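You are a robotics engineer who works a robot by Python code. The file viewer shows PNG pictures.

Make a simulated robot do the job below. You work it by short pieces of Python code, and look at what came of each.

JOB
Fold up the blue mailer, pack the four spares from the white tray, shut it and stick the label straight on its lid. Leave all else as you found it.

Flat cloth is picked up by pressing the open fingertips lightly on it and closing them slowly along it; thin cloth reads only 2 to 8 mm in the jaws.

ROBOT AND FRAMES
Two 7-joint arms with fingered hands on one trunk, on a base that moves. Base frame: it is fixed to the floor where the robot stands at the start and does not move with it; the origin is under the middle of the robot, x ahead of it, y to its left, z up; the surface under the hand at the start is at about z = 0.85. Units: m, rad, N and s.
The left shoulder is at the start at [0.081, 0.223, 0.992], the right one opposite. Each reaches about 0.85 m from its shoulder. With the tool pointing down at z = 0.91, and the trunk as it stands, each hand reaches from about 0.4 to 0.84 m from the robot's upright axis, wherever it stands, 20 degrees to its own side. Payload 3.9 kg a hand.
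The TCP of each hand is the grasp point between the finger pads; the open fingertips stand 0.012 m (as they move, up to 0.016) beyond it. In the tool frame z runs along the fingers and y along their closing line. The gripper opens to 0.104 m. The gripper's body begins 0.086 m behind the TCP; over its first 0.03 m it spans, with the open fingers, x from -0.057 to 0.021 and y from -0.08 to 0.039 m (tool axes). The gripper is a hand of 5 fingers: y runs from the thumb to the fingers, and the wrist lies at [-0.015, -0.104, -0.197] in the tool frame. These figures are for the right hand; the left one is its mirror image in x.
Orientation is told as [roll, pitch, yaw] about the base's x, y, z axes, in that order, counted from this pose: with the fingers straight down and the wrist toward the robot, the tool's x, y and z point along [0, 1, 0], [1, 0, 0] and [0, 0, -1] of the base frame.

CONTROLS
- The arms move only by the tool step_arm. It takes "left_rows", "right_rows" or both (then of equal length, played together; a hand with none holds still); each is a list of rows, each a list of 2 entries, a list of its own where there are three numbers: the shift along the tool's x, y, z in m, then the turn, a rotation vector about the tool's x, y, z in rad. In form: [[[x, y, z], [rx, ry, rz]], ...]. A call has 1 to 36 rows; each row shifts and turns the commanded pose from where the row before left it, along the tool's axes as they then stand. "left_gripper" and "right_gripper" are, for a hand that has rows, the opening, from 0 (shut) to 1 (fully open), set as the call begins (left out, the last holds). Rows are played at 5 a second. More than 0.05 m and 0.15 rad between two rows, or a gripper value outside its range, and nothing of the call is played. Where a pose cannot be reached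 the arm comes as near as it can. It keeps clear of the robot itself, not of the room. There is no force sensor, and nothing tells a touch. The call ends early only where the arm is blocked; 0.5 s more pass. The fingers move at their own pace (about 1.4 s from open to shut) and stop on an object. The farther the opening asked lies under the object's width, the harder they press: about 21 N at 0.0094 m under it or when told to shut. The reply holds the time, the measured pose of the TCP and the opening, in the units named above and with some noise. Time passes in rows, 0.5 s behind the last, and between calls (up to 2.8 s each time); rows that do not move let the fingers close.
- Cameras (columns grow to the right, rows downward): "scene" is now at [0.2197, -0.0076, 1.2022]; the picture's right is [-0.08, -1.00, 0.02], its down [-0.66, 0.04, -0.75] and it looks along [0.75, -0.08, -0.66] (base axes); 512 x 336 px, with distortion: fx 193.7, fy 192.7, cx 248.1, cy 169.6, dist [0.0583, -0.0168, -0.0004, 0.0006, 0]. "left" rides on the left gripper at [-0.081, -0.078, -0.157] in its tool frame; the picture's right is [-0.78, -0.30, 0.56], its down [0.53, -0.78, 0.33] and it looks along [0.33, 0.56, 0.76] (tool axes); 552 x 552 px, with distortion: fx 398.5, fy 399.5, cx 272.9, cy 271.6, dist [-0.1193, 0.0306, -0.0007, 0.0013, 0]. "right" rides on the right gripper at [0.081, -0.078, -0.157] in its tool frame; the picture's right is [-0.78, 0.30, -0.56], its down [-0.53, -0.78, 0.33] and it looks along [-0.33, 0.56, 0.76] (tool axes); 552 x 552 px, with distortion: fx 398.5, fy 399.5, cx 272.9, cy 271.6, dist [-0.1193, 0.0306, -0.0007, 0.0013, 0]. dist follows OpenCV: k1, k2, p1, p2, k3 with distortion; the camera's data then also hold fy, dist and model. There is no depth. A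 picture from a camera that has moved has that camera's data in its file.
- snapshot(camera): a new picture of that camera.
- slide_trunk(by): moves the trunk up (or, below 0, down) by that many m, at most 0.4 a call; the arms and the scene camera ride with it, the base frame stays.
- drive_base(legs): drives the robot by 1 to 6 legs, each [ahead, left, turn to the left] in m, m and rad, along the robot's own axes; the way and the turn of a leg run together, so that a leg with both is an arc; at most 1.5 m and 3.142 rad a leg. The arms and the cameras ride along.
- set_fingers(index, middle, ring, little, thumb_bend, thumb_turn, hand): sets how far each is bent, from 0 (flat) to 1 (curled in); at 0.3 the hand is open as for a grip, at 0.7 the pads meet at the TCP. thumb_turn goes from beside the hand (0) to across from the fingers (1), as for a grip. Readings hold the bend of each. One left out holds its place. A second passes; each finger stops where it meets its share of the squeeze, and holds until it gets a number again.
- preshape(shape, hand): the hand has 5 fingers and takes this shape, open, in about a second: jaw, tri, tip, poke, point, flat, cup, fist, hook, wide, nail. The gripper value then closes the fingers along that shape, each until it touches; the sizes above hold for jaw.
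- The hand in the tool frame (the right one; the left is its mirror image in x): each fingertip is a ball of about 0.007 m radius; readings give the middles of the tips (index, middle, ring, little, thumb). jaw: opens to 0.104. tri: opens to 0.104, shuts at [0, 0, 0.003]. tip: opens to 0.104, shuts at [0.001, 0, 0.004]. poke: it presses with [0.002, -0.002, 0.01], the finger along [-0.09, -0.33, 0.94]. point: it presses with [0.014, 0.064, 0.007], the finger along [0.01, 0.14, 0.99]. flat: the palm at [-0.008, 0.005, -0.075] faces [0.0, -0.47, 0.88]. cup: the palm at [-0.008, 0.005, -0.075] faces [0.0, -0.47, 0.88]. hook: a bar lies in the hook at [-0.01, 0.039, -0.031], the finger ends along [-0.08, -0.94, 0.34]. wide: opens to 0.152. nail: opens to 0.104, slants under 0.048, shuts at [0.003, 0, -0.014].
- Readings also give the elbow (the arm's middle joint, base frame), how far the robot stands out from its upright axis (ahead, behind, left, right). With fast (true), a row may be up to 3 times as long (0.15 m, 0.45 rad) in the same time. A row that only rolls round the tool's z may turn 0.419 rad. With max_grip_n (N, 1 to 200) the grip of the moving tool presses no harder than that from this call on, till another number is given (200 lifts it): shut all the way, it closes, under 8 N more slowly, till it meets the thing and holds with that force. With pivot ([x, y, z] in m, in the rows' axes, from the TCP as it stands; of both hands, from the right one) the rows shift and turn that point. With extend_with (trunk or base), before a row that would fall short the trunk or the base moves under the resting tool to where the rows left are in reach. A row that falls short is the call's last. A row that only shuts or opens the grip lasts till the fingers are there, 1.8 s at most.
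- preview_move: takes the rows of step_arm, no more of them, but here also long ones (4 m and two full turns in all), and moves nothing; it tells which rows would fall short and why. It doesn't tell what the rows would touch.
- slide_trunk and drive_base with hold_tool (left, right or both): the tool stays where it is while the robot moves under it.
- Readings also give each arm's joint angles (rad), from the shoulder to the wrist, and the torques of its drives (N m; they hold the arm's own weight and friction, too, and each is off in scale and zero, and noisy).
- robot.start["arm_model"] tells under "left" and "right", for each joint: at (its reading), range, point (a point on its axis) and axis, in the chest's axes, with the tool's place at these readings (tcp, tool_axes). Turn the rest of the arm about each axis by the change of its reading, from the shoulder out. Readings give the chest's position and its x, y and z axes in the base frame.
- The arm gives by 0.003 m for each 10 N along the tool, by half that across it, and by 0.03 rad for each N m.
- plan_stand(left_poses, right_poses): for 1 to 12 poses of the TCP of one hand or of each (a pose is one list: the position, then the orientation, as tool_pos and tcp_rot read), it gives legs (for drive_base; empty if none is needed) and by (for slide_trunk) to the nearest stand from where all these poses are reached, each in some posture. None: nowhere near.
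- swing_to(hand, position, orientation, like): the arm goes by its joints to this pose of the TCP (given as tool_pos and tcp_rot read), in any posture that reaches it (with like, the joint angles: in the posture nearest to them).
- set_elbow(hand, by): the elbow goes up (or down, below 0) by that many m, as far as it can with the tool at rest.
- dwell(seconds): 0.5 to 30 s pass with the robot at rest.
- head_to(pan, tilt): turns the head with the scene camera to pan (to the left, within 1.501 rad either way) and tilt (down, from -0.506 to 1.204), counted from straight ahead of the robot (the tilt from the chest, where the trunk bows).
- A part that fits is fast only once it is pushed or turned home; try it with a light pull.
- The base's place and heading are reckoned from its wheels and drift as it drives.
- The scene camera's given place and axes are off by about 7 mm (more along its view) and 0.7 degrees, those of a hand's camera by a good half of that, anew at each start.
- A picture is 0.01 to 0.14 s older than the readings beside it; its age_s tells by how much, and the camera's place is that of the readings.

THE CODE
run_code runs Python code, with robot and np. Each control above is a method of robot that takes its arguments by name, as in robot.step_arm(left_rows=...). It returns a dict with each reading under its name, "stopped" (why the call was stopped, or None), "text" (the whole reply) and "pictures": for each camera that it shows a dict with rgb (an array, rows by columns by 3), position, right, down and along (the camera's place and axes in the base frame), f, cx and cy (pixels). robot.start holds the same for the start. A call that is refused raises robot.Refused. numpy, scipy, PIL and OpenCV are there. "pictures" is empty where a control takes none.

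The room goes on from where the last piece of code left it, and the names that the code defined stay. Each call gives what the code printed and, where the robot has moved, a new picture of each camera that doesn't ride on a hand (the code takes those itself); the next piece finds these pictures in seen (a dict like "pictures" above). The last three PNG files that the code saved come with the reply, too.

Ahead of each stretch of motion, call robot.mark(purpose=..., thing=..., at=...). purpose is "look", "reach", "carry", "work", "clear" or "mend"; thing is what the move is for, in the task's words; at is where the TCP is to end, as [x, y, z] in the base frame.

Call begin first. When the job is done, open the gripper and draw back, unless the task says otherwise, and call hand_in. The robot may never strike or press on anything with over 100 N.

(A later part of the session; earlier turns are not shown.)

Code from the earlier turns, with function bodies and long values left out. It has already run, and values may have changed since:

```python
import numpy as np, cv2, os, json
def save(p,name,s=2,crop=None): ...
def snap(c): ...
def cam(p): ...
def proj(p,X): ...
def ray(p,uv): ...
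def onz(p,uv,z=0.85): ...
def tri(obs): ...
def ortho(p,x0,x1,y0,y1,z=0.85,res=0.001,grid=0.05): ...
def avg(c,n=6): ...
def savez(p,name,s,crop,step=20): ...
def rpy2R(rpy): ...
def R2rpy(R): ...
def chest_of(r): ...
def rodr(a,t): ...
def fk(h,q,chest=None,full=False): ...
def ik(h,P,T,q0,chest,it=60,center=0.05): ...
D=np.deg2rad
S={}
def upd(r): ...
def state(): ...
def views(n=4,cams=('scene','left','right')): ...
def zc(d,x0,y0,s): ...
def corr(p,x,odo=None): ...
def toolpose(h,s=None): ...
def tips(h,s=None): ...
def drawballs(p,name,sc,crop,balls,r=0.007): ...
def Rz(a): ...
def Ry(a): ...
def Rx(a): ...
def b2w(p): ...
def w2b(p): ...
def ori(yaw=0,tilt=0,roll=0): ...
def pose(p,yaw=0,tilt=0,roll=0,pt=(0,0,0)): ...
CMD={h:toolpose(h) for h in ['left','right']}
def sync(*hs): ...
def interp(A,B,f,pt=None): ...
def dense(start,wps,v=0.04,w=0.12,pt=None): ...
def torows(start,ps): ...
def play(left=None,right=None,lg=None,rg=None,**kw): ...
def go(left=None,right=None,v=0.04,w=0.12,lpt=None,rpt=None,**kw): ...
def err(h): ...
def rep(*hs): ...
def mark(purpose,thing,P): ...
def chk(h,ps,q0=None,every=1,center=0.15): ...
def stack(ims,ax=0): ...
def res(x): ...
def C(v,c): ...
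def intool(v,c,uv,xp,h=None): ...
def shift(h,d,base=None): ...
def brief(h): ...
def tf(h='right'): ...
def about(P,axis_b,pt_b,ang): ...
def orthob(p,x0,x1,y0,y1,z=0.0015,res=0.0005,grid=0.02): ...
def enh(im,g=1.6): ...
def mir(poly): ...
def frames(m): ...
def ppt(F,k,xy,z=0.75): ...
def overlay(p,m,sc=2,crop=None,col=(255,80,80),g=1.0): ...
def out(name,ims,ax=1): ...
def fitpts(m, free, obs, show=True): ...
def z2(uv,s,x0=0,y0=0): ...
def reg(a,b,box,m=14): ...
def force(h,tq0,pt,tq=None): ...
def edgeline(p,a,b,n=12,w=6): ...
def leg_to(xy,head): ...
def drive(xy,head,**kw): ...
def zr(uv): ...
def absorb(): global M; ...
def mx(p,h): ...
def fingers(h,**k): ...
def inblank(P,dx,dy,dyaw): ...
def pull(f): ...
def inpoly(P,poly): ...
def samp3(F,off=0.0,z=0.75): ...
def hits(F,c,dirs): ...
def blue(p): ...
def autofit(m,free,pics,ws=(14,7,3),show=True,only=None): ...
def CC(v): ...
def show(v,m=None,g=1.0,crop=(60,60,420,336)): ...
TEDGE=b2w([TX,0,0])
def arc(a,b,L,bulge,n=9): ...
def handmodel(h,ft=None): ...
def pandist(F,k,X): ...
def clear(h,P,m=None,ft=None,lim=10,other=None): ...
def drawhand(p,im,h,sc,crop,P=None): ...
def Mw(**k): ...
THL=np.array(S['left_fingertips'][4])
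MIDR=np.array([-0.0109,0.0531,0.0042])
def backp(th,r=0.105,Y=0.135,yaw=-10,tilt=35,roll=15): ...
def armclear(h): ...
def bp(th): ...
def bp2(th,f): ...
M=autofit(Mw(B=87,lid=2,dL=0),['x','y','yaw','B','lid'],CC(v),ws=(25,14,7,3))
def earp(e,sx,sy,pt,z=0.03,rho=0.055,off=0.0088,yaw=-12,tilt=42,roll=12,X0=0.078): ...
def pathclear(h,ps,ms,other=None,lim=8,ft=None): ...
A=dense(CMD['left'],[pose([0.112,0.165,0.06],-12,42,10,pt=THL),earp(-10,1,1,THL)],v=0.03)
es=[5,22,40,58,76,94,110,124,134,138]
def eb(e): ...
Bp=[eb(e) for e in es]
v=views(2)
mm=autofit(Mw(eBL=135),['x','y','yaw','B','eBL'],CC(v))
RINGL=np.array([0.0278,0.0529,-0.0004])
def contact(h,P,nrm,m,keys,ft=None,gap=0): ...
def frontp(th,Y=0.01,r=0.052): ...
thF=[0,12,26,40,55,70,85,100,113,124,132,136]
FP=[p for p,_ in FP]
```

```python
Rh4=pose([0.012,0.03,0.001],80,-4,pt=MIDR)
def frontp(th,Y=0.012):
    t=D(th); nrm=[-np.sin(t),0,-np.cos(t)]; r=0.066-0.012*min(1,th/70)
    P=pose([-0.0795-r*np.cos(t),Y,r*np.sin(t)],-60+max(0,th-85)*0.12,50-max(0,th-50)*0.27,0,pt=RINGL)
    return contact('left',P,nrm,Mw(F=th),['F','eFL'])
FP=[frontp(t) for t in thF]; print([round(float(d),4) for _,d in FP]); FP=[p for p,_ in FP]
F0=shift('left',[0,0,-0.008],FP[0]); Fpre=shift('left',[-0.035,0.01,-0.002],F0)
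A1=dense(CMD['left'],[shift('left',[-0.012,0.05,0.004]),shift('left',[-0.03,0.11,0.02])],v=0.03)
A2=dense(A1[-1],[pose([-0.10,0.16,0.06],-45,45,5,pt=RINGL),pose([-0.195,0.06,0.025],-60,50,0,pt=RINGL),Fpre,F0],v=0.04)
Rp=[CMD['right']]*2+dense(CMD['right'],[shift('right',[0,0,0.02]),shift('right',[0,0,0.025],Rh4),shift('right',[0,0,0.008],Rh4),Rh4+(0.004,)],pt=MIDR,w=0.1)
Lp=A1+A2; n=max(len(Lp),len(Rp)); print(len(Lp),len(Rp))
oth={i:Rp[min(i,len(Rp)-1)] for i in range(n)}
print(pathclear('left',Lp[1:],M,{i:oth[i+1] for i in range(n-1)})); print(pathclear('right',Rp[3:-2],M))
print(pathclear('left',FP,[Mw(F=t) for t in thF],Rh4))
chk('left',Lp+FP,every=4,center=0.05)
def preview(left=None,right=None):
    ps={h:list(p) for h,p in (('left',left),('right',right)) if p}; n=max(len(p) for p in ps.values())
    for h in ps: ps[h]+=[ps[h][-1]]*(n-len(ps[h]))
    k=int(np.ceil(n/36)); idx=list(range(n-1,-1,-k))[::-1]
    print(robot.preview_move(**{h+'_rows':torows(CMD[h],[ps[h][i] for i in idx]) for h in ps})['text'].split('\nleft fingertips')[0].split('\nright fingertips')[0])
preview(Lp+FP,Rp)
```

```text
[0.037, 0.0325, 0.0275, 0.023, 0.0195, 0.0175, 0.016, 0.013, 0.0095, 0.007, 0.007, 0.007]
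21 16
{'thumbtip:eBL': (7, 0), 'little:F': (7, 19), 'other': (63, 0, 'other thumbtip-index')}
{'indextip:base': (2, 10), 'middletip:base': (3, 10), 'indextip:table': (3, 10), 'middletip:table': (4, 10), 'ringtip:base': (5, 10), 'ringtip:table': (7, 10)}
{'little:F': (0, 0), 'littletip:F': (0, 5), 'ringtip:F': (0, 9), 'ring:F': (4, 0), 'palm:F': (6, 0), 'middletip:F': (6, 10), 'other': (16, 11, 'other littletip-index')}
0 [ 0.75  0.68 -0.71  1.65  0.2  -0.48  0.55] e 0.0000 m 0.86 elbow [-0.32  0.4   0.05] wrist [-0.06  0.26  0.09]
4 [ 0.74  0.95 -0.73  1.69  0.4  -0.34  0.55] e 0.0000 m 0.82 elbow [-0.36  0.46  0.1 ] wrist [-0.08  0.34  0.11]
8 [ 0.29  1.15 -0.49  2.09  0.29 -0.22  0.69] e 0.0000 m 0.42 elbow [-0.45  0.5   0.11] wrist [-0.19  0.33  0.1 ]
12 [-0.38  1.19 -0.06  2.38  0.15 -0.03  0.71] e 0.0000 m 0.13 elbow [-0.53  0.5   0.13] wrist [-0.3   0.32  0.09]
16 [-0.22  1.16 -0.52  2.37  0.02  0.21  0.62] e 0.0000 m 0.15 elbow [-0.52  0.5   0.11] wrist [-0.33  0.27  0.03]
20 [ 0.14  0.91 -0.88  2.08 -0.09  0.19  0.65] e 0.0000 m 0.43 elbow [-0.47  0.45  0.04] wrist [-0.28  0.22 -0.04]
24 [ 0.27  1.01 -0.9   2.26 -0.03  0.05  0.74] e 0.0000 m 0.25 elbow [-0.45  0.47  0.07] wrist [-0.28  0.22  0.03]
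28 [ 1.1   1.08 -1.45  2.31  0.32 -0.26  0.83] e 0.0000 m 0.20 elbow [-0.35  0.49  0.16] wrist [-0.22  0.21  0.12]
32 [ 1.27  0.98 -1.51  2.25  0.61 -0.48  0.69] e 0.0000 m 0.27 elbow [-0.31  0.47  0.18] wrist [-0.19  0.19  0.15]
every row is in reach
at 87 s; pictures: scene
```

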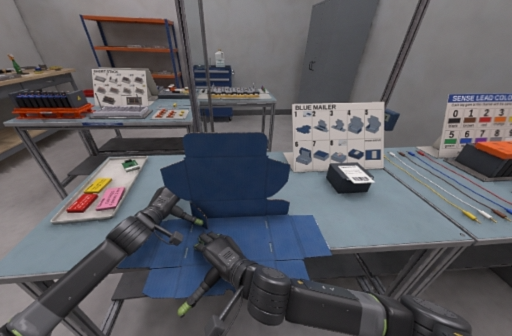

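```python
mark('reach','front wall of the blue mailer',F0)
play(Lp,Rp); rep()
v=views(2); M=autofit(Mw(eBL=90),['x','y','yaw','B'],CC(v)); show(v,crop=(60,40,420,336))
```

```text
left err [-0.2  4.7 -0.6] [ 0.15  0.04 -0.06] tcp [-186.7   32.   -86.4] w 0.1499 bend [0.3, 0.35, 0.35, 0.35, 0.2, 0.09]
   tips [[-171.8, -5.6, -44.0], [-158.5, 4.6, -47.9], [-145.7, 16.6, -45.7], [-137.8, 35.9, -36.4], [-323.3, 55.4, -62.6]]
   q [0.122, 0.92, -0.866, 2.089, -0.094, 0.202, 0.651] tq [3.53, 8.59, 4.85, 6.03, 0.28, 0.49, 0.11]
right err [-2.3 -0.5  6.8] [ 1.29 -0.23  0.16] tcp [-10.2 -20.5  15.7] w 0.1497 bend [0.35, 0.35, 0.35, 0.36, 0.15, 0.03]
   tips [[-7.2, 32.8, 9.0], [10.1, 31.2, 9.9], [25.7, 26.5, 12.8], [42.3, 23.7, 29.0], [-122.3, -37.2, 103.3]]
   q [1.452, 0.492, -1.367, 1.573, 1.578, -1.1, -0.358] tq [10.79, -0.32, 3.78, -1.17, -0.62, 0.15, -0.26]
{'x': -1.1, 'y': 0.3, 'yaw': 0.1, 'B': 87.9} n [92, 71, 383] med 0.49
at 92 s; pictures: scene, a.png, b.png
```

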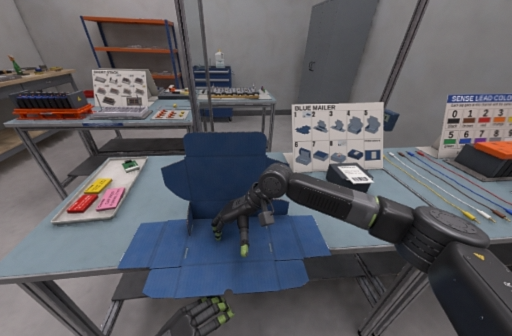

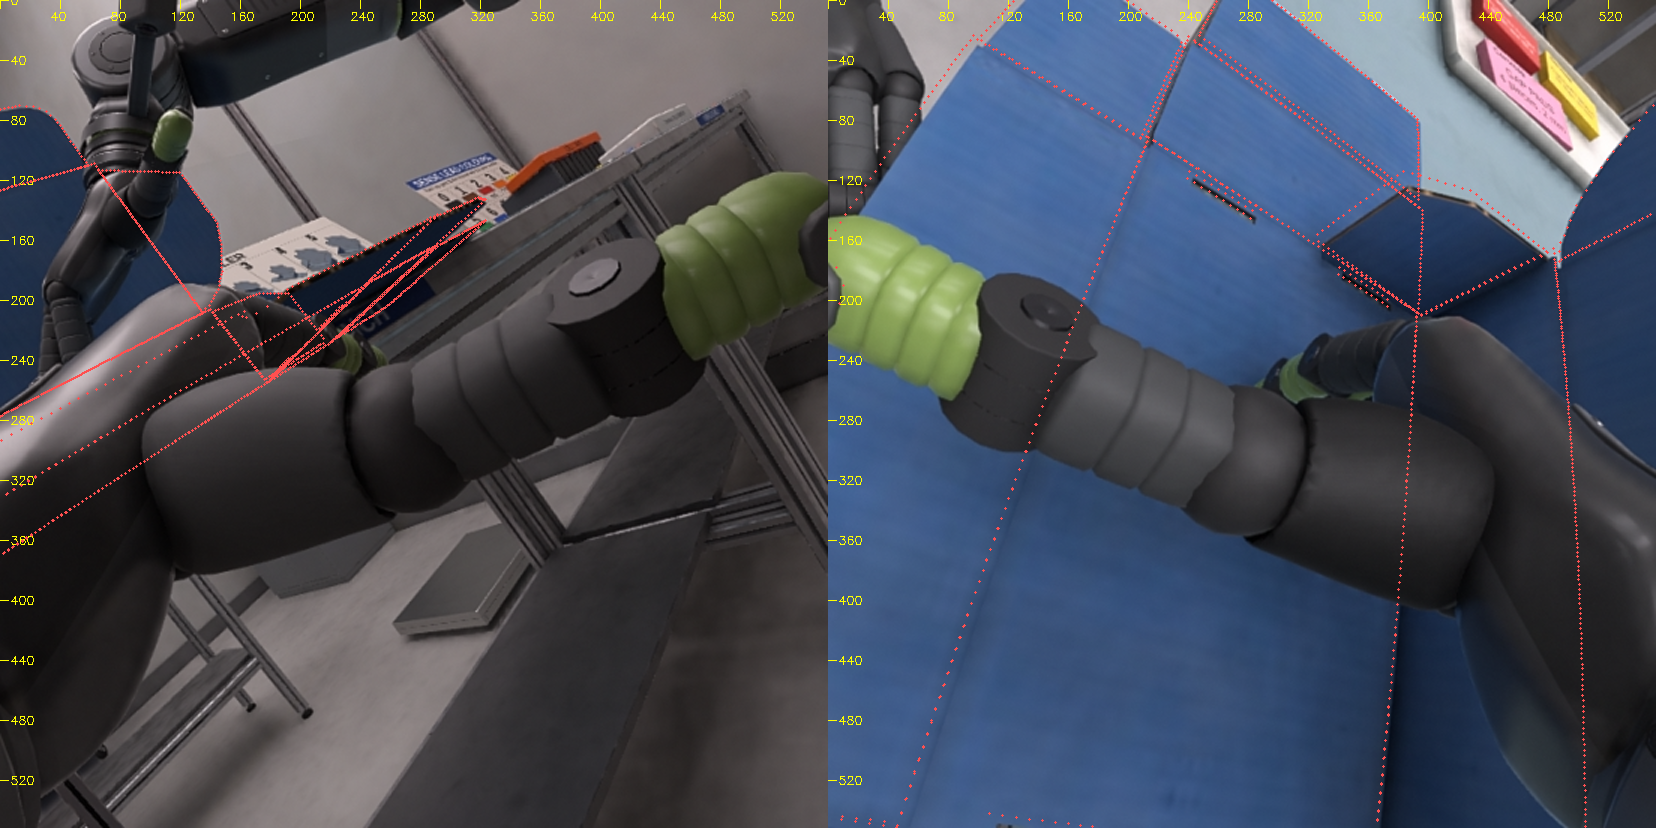

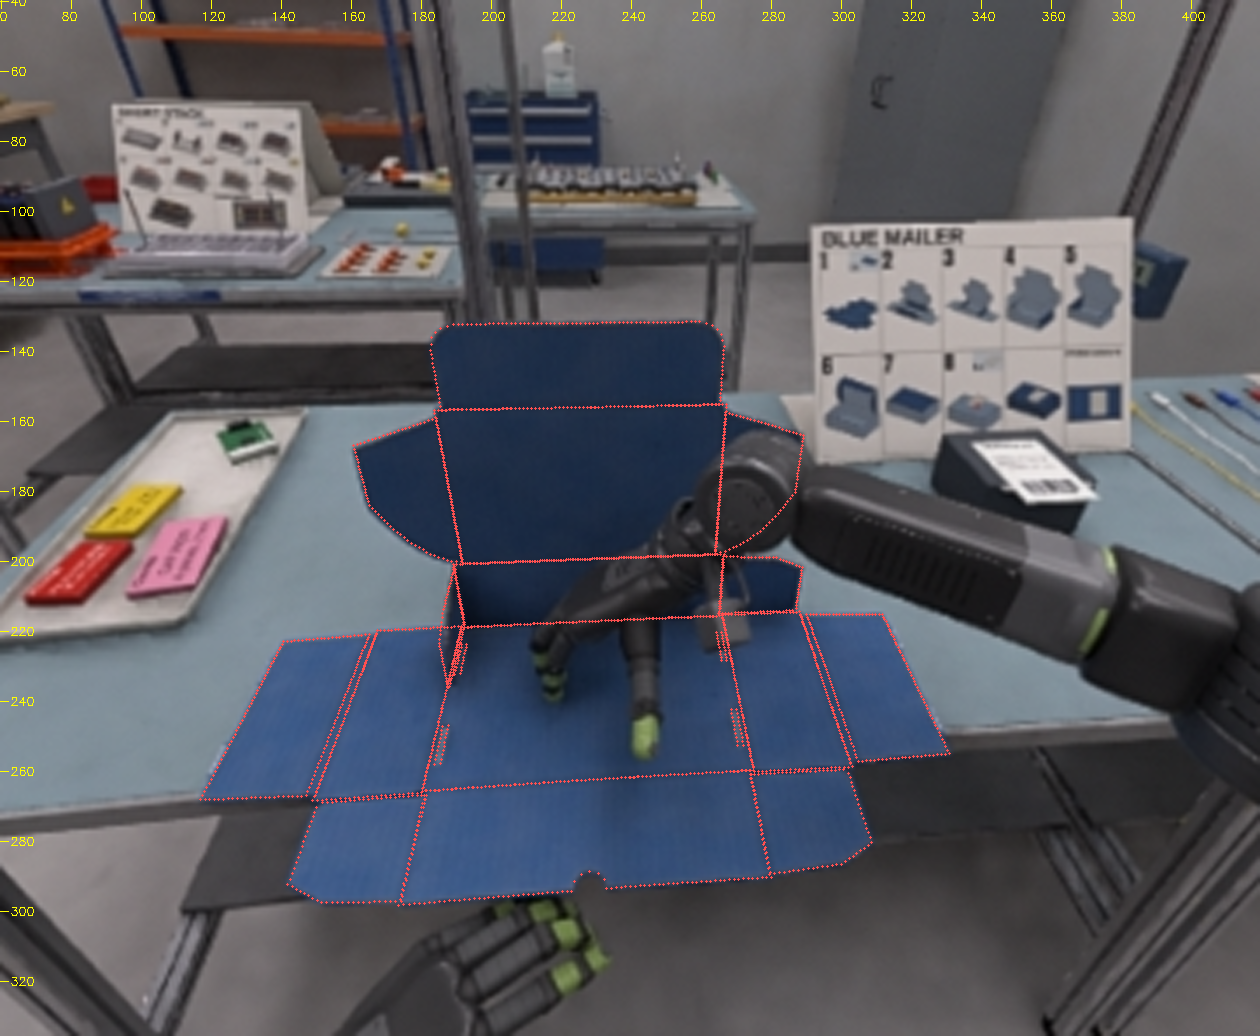

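```python
absorb(); M.update(B=89,eBL=91)
mark('work','front wall of the blue mailer',FP[-1])
play(FP[:6]); brief('left')
v=views(2); mm=autofit(Mw(F=70),['x','y','yaw','F'],CC(v),ws=(25,14,7,3))
if abs(mm['F']-70)<15:
    play(FP[6:]); brief('left'); brief('right')
    v=views(2); mm=autofit(Mw(F=135),['x','y','yaw','F'],CC(v))
show(v,mm,crop=(60,40,420,336))
```

```text
left err [-3.3  3.7 -1.9] [-0.05  0.02 -0.03] tipz [44.  40.3 43.5 53.2 37.3] tq [7.38, 8.69, 9.23, 5.14, -0.31, 0.56, 0.0]
{'x': 3.4, 'y': 0.1, 'yaw': 0.2, 'F': 72.4} n [93, 100, 422] med 0.45
left err [-4.1  3.2  1.9] [-0.03 -0.21 -0.64] tipz [43.8 41.  44.6 59.5 76.4] tq [8.92, 4.15, 7.73, -1.43, -0.67, -0.26, 0.09]
right err [-0.7 -0.1  5.7] [ 1.16 -0.27  0.1 ] tipz [  7.8   9.8  11.7  27.9 102.1] tq [12.04, 0.09, 4.08, -0.85, -0.27, -0.78, -0.35]
{'x': 5.1, 'y': -0.8, 'yaw': 0.3, 'F': 131.7} n [132, 107, 353] med 0.59
at 96 s; pictures: scene, a.png, b.png
```

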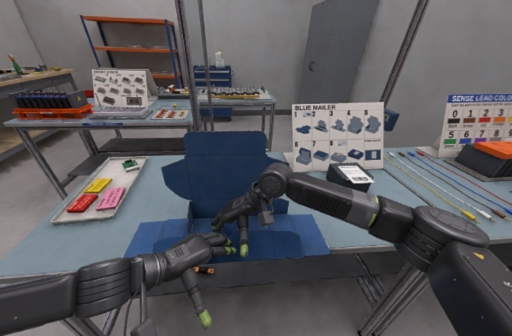

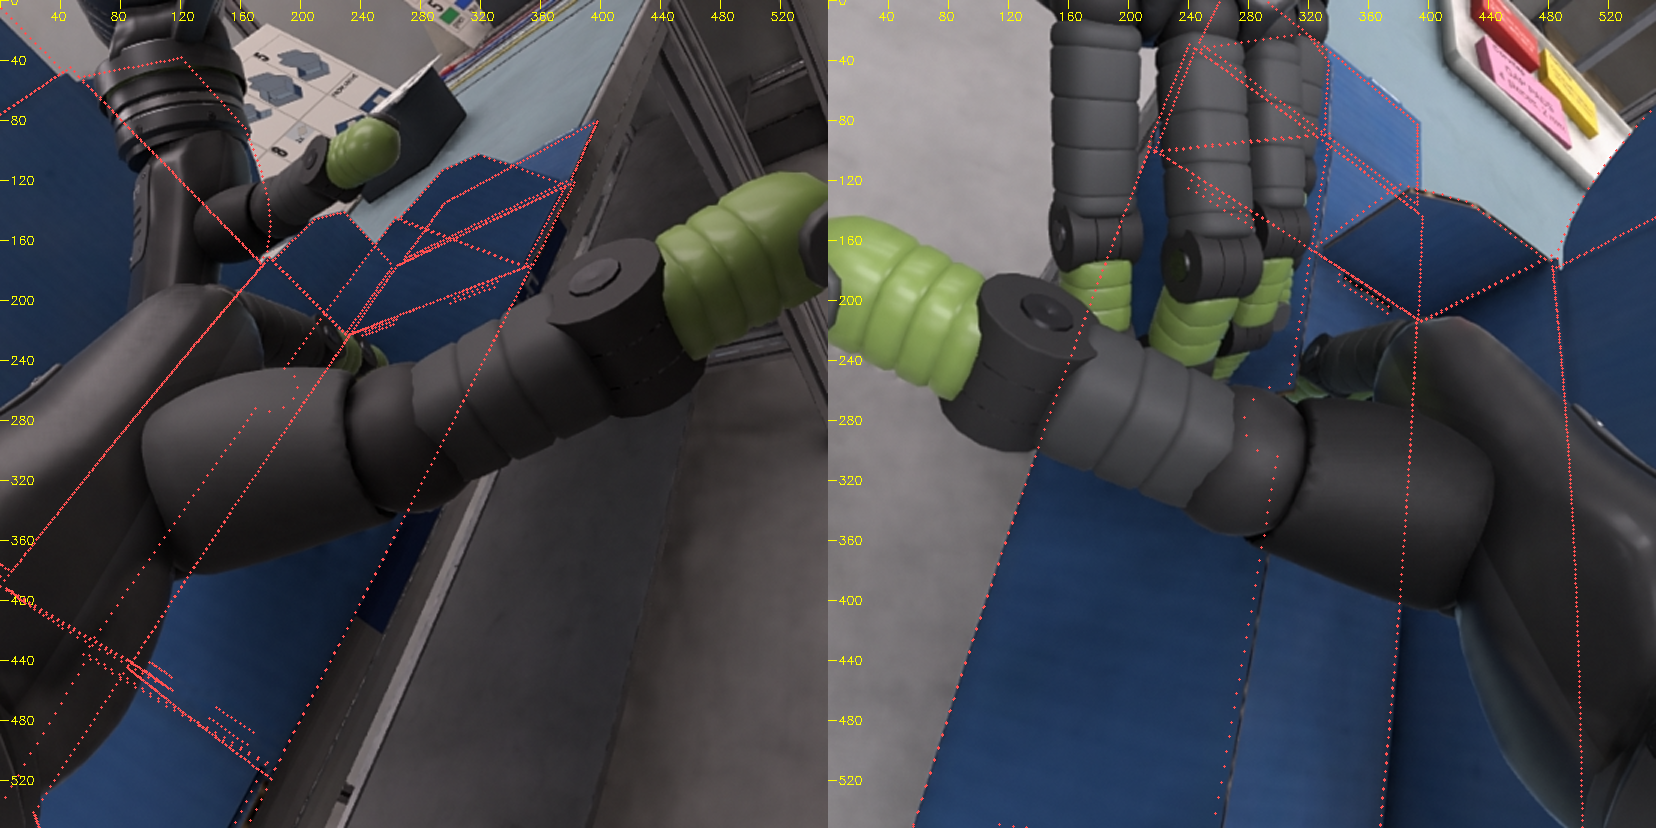

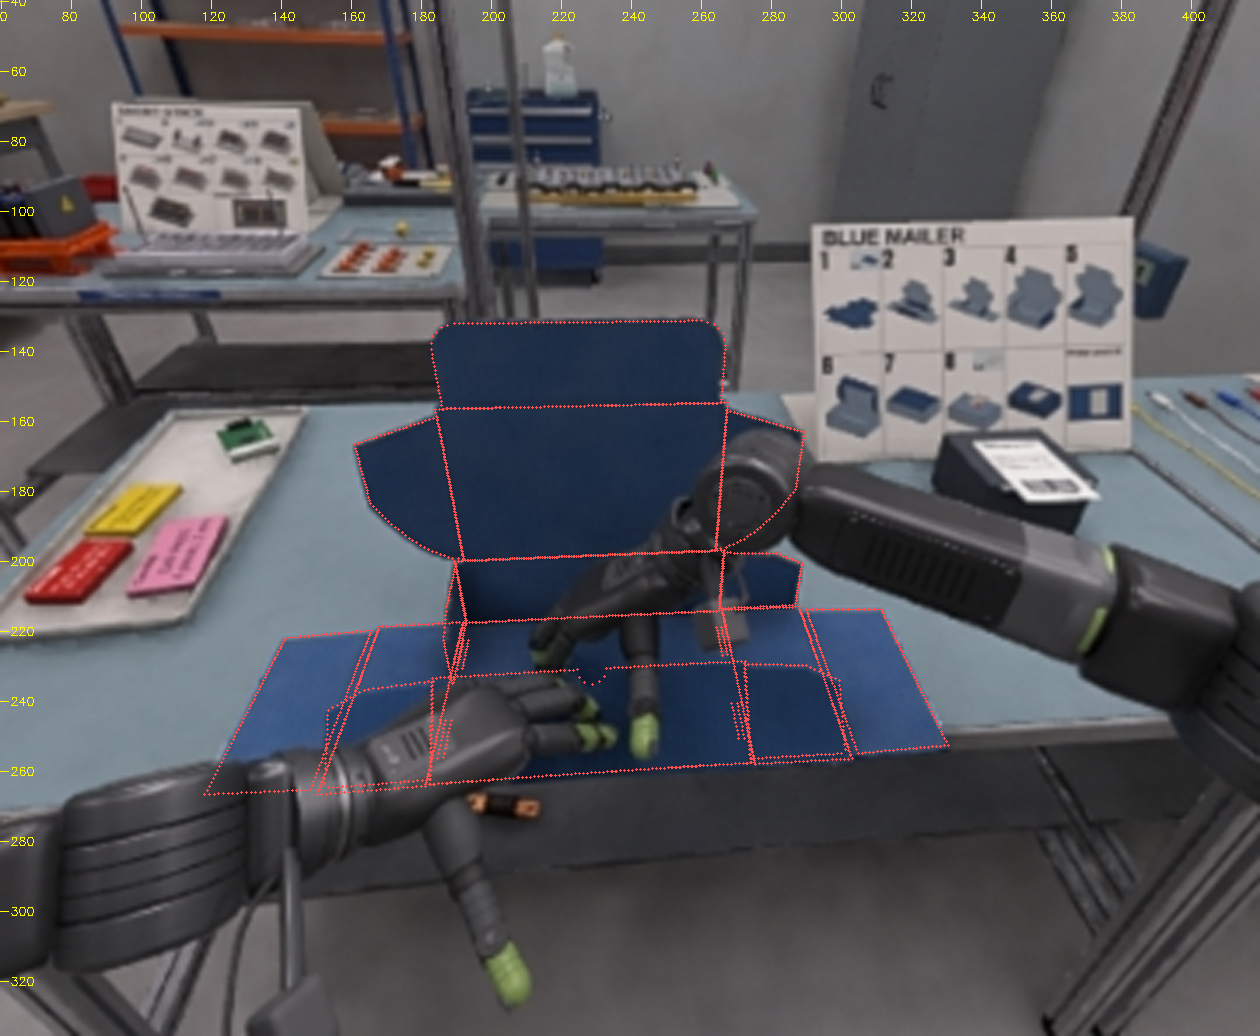

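```python
M.update(x=mm['x'],y=mm['y'],yaw=mm['yaw'],F=90); absorb()
def ef(e): return earp(e,-1,1,THL,z=0.032,yaw=2-max(0,e-60)*0.05,tilt=41,roll=12,X0=0.0795)
A=[shift('left',[0.002,0,-0.002]),shift('left',[0.002,0,-0.002]),shift('left',[-0.01,0,0.008]),shift('left',[-0.03,0.005,0.014]),shift('left',[-0.055,0.02,0.016])]
A+=dense(A[-1],[pose([-0.125,0.16,0.085],-42,35,4,pt=RINGL),pose([-0.04,0.28,0.075],-18,39,9,pt=RINGL),ef(-22),ef(-10)],v=0.04,w=0.11)
print(len(A),pathclear('left',A[4:],M,CMD['right'],lim=15))
Bp=[ef(e) for e in es]
print(pathclear('left',Bp,[Mw(eFL=e) for e in es],CMD['right'],lim=15))
chk('left',A+Bp,every=4,center=0.05); preview(A+Bp)
```

```text
18 {'thumbtip:eFL': (8, 13), 'thumb:eFL': (9, 13), 'littletip:F': (10, 0), 'indextip:eFL': (11, 6), 'little:F': (13, 0), 'middletip:eFL': (15, 5), 'other': (39, 0, 'other index-thumbtip')}
{'thumbtip:eFL': (-2, 0), 'thumb:eFL': (1, 0), 'camera:F': (12, 6), 'camera:eFL': (12, 6), 'other': (40, 9, 'other thumbtip-index')}
0 [ 1.36  0.98 -1.62  2.24  0.54 -0.44  0.79] e 0.0000 m 0.27 elbow [-0.3   0.47  0.19] wrist [-0.19  0.19  0.15]
4 [ 1.22  1.13 -1.48  2.45  0.55 -0.52  0.75] e 0.0000 m 0.06 elbow [-0.35  0.5   0.19] wrist [-0.25  0.21  0.16]
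5 [ 1.09  1.3  -1.39  2.51  0.39 -0.46  0.85] e 0.0038 m 0.00 elbow [-0.4   0.52  0.2 ] wrist [-0.27  0.24  0.16]
6 [ 0.92  1.47 -1.28  2.51  0.12 -0.38  1.08] e 0.0305 m 0.00 elbow [-0.45  0.53  0.22] wrist [-0.29  0.28  0.15]
7 [ 0.81  1.64 -1.26  2.51 -0.44 -0.32  1.6 ] e 0.0443 m 0.00 elbow [-0.49  0.53  0.26] wrist [-0.31  0.32  0.15]
8 [ 0.81  1.63 -1.27  2.51 -0.48 -0.4   1.65] e 0.0285 m 0.00 elbow [-0.49  0.53  0.26] wrist [-0.31  0.32  0.14]
9 [ 0.8   1.62 -1.26  2.51 -0.5  -0.48  1.68] e 0.0114 m 0.00 elbow [-0.48  0.53  0.25] wrist [-0.31  0.31  0.14]
12 [ 0.76  1.53 -1.22  2.42 -0.47 -0.73  1.68] e 0.0000 m 0.09 elbow [-0.47  0.53  0.23] wrist [-0.28  0.31  0.13]
16 [ 0.7   1.22 -1.15  2.32 -0.42 -1.23  1.52] e 0.0000 m 0.20 elbow [-0.41  0.51  0.15] wrist [-0.25  0.26  0.09]
20 [ 0.74  1.1  -1.06  2.14 -0.33 -1.13  1.41] e 0.0000 m 0.37 elbow [-0.38  0.49  0.13] wrist [-0.19  0.26  0.09]
24 [ 0.77  0.88 -1.03  2.06 -0.33 -1.17  1.26] e 0.0000 m 0.46 elbow [-0.34  0.45  0.09] wrist [-0.16  0.21  0.09]
27 [ 0.73  0.82 -1.01  2.08 -0.35 -1.2   1.21] e 0.0000 m 0.43 elbow [-0.34  0.44  0.07] wrist [-0.17  0.19  0.09]
left hand would fall short: row 6, 7, 8 (row 6: joint 4 at its end (1 is at the shoulder); short by 0.01 m and 0.035 rad; another posture of the arm reaches the last pose; with extend_with the robot looks for a place from which the rows are in reach)
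at 96 s; pictures: scene
```

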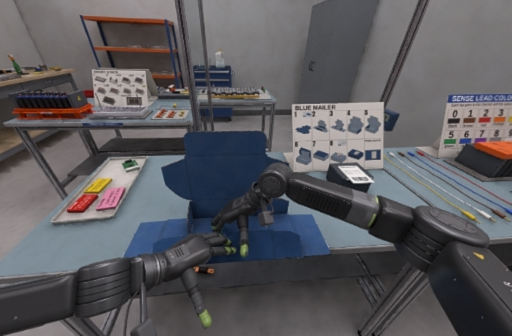

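```python
A=[shift('left',[0.002,0,-0.002]),shift('left',[0.002,0,-0.002]),shift('left',[-0.01,0,0.008]),shift('left',[-0.028,0.008,0.02]),shift('left',[-0.045,0.03,0.036])]
A+=dense(A[-1],[pose([-0.085,0.17,0.10],-56,28,3,pt=RINGL),pose([-0.035,0.28,0.085],-36,33,7,pt=RINGL),ef(-20),ef(-10)],v=0.04,w=0.11)
print(len(A),pathclear('left',A[4:],M,CMD['right'],lim=15))
chk('left',A,every=3,center=0.05); preview(A+Bp)
```

```text
21 {'ringtip:F': (7, 0), 'thumbtip:eFL': (8, 16), 'thumb:eFL': (9, 16), 'littletip:F': (12, 0), 'ring:F': (13, 0), 'other': (41, 0, 'other indextip-thumbtip')}
0 [ 1.36  0.98 -1.62  2.24  0.54 -0.44  0.79] e 0.0000 m 0.27 elbow [-0.3   0.47  0.19] wrist [-0.19  0.19  0.15]
3 [ 1.3   1.06 -1.51  2.37  0.6  -0.52  0.74] e 0.0000 m 0.15 elbow [-0.32  0.48  0.19] wrist [-0.22  0.2   0.17]
6 [ 1.44  1.39 -1.59  2.4   1.2  -0.32  0.16] e 0.0000 m 0.12 elbow [-0.41  0.53  0.24] wrist [-0.24  0.29  0.19]
9 [ 1.36  1.6  -1.51  2.29  1.94 -0.26 -0.64] e 0.0000 m 0.22 elbow [-0.48  0.53  0.25] wrist [-0.24  0.36  0.19]
12 [ 1.62  1.66 -1.87  2.24  0.69 -0.09  0.57] e 0.0000 m 0.28 elbow [-0.5   0.53  0.25] wrist [-0.25  0.39  0.16]
15 [ 1.57  1.55 -1.97  2.33 -0.36 -0.59  1.63] e 0.0000 m 0.18 elbow [-0.47  0.53  0.24] wrist [-0.26  0.34  0.13]
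18 [ 1.2   1.33 -1.69  2.34 -0.4  -1.13  1.67] e 0.0000 m 0.18 elbow [-0.41  0.52  0.21] wrist [-0.25  0.28  0.1 ]
20 [ 1.07  1.25 -1.55  2.28 -0.4  -1.25  1.64] e 0.0000 m 0.23 elbow [-0.39  0.51  0.18] wrist [-0.24  0.26  0.09]
every row is in reach
at 96 s; pictures: scene
```

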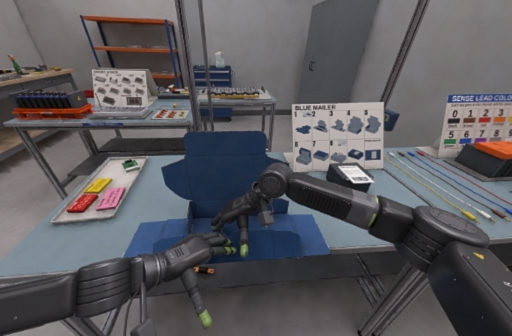

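```python
A=A[:5]+dense(A[4],[pose([-0.085,0.17,0.10],-46,15,3,pt=RINGL),pose([-0.03,0.275,0.075],-22,24,7,pt=RINGL),ef(-20),ef(-10)],v=0.04,w=0.11)
print(len(A),pathclear('left',A[4:],M,CMD['right'],lim=15))
chk('left',A,every=3,center=0.05)
mark('reach','front left ear of the blue mailer',A[-1])
play(A); rep('left')
v=views(2); M=autofit(Mw(F=89),['x','y','yaw','F','B'],CC(v)); show(v,crop=(60,40,420,336))
```

```text
21 {'ringtip:F': (6, 1), 'thumbtip:eFL': (8, 16), 'thumb:eFL': (9, 16), 'littletip:F': (12, 0), 'indextip:eFL': (12, 6), 'ring:F': (13, 0), 'middletip:eFL': (14, 5), 'other': (41, 0, 'other indextip-thumbtip')}
0 [ 1.36  0.98 -1.62  2.24  0.54 -0.44  0.79] e 0.0000 m 0.27 elbow [-0.3   0.47  0.19] wrist [-0.19  0.19  0.15]
3 [ 1.3   1.06 -1.51  2.37  0.6  -0.52  0.74] e 0.0000 m 0.15 elbow [-0.32  0.48  0.19] wrist [-0.22  0.2   0.17]
6 [ 1.45  1.34 -1.49  2.45  1.04 -0.56  0.44] e 0.0000 m 0.06 elbow [-0.4   0.52  0.23] wrist [-0.24  0.26  0.22]
9 [ 1.44  1.5  -1.4   2.43  1.17 -0.65  0.34] e 0.0000 m 0.09 elbow [-0.45  0.53  0.25] wrist [-0.25  0.31  0.24]
12 [ 1.27  1.55 -1.39  2.41  0.62 -0.6   0.83] e 0.0000 m 0.11 elbow [-0.46  0.53  0.25] wrist [-0.25  0.32  0.2 ]
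15 [ 1.09  1.48 -1.38  2.4   0.03 -0.81  1.33] e 0.0000 m 0.11 elbow [-0.45  0.53  0.23] wrist [-0.26  0.31  0.16]
18 [ 0.9   1.31 -1.34  2.35 -0.33 -1.15  1.54] e 0.0000 m 0.16 elbow [-0.41  0.52  0.18] wrist [-0.25  0.27  0.11]
20 [ 0.83  1.23 -1.28  2.28 -0.4  -1.22  1.56] e 0.0000 m 0.23 elbow [-0.4   0.51  0.16] wrist [-0.24  0.26  0.09]
left err [ 1.8  2.1 -0. ] [-0.06 -0.14 -0.25] tcp [-30.1 300.4  12.1] w 0.1499 bend [0.3, 0.35, 0.35, 0.35, 0.2, 0.09]
   tips [[16.7, 296.7, 47.1], [11.2, 313.0, 46.1], [5.7, 329.1, 51.9], [-8.6, 339.5, 66.0], [-94.4, 176.7, 31.1]]
   q [1.403, 1.241, -1.92, 2.292, -0.391, -1.292, 1.751] tq [7.13, 4.6, 6.97, 2.45, -1.36, -0.29, 0.12]
{'x': 0.0, 'y': 1.1, 'yaw': -0.2, 'F': 87.3, 'B': 89.0} n [27, 149, 425] med 0.63
at 101 s; pictures: scene, a.png, b.png
```

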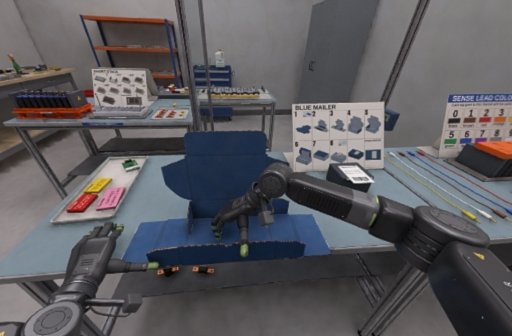

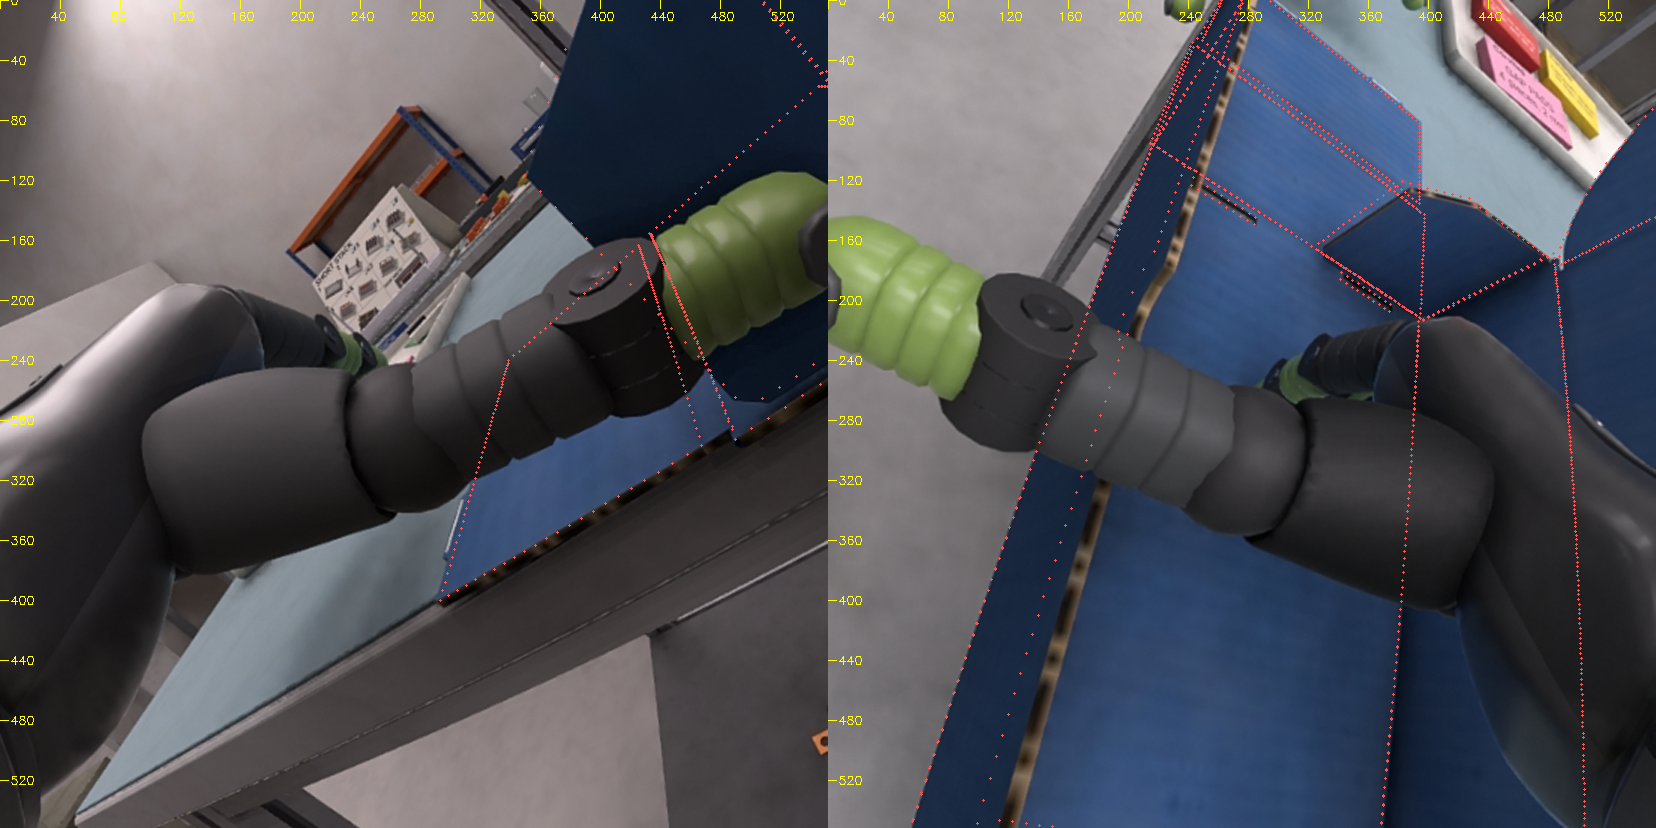

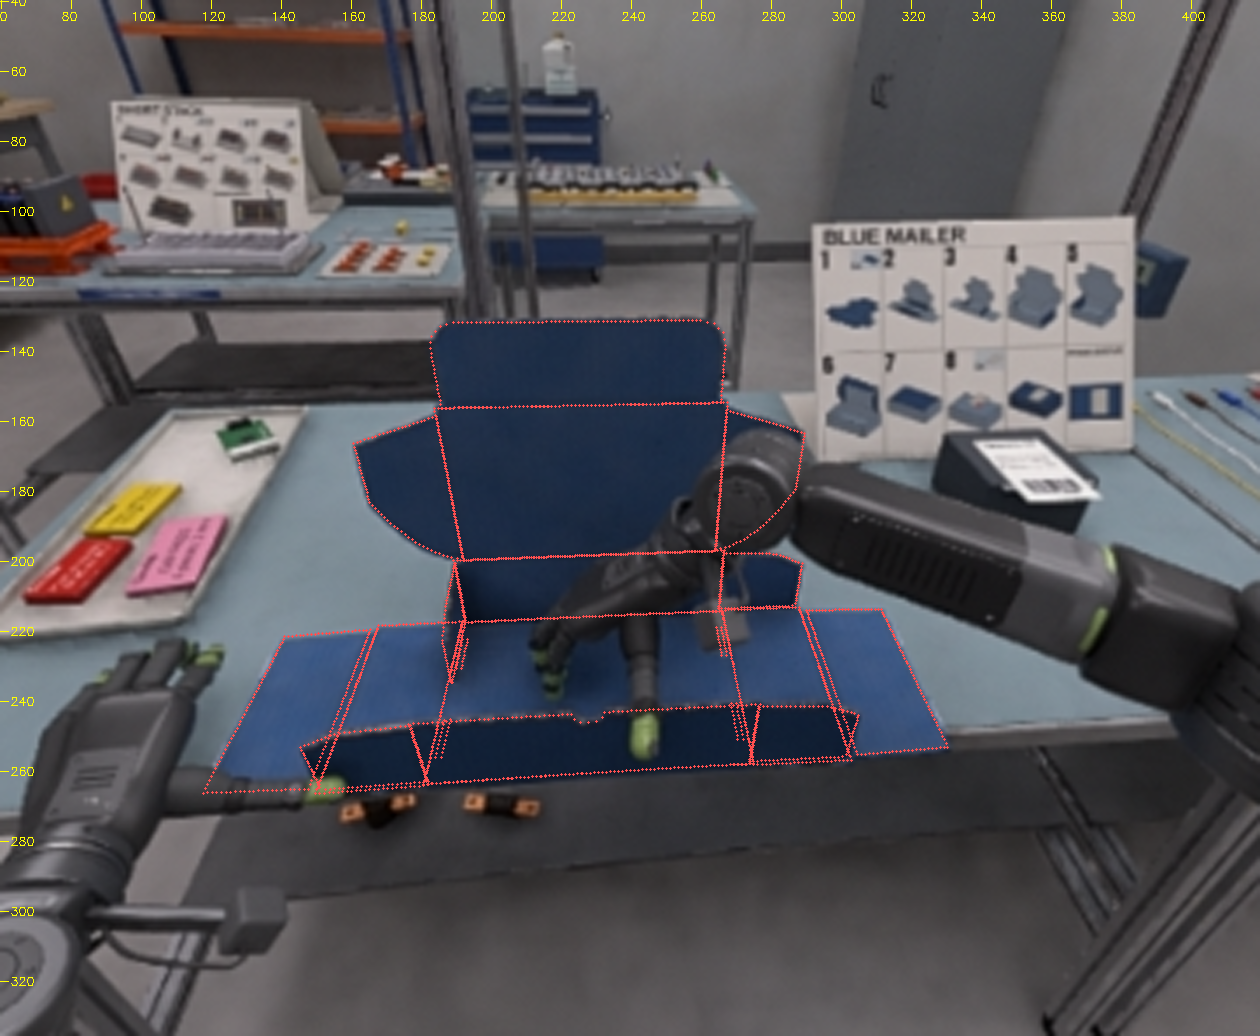

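```python
absorb(); M.update(F=90)
Bp=[ef(e) for e in es]
mark('work','front left ear of the blue mailer',Bp[-1])
play(Bp); brief('left'); print(S['left_fingertips'][4])
v=views(2); show(v,Mw(eFL=135),crop=(60,40,420,336)); os.rename('a.png','c.png')
mark('clear','front left ear of the blue mailer',shift('left',[-0.01,0.13,0.005]))
go([shift('left',[-0.003,0.05,0]),shift('left',[-0.02,0.14,0.003])],v=0.03); brief('left')
v=views(2); M=autofit(Mw(eFL=90),['x','y','yaw'],CC(v)); show(v,crop=(60,40,420,336)); print('table edge',w2b(TEDGE))
```

```text
left err [ 0.5  3.7 -1.4] [ 0.16  0.09 -0.04] tipz [45.5 44.6 50.4 64.6 28.6] tq [9.28, 2.19, 7.43, 2.35, -1.37, -0.2, 0.12]
[-0.1072, -0.039, -0.082]
left err [ 1.5  4.6 -0.8] [ 0.2   0.08 -0.06] tipz [49.1 48.2 54.1 67.  32.6] tq [7.63, 2.3, 8.23, 2.0, -1.01, -0.38, 0.08]
{'x': 0.2, 'y': 0.3, 'yaw': -0.1} n [21, 155, 421] med 0.63
table edge [-0.06210131  0.00080807  0.        ]
at 105 s; pictures: scene, c.png, a.png, b.png
```

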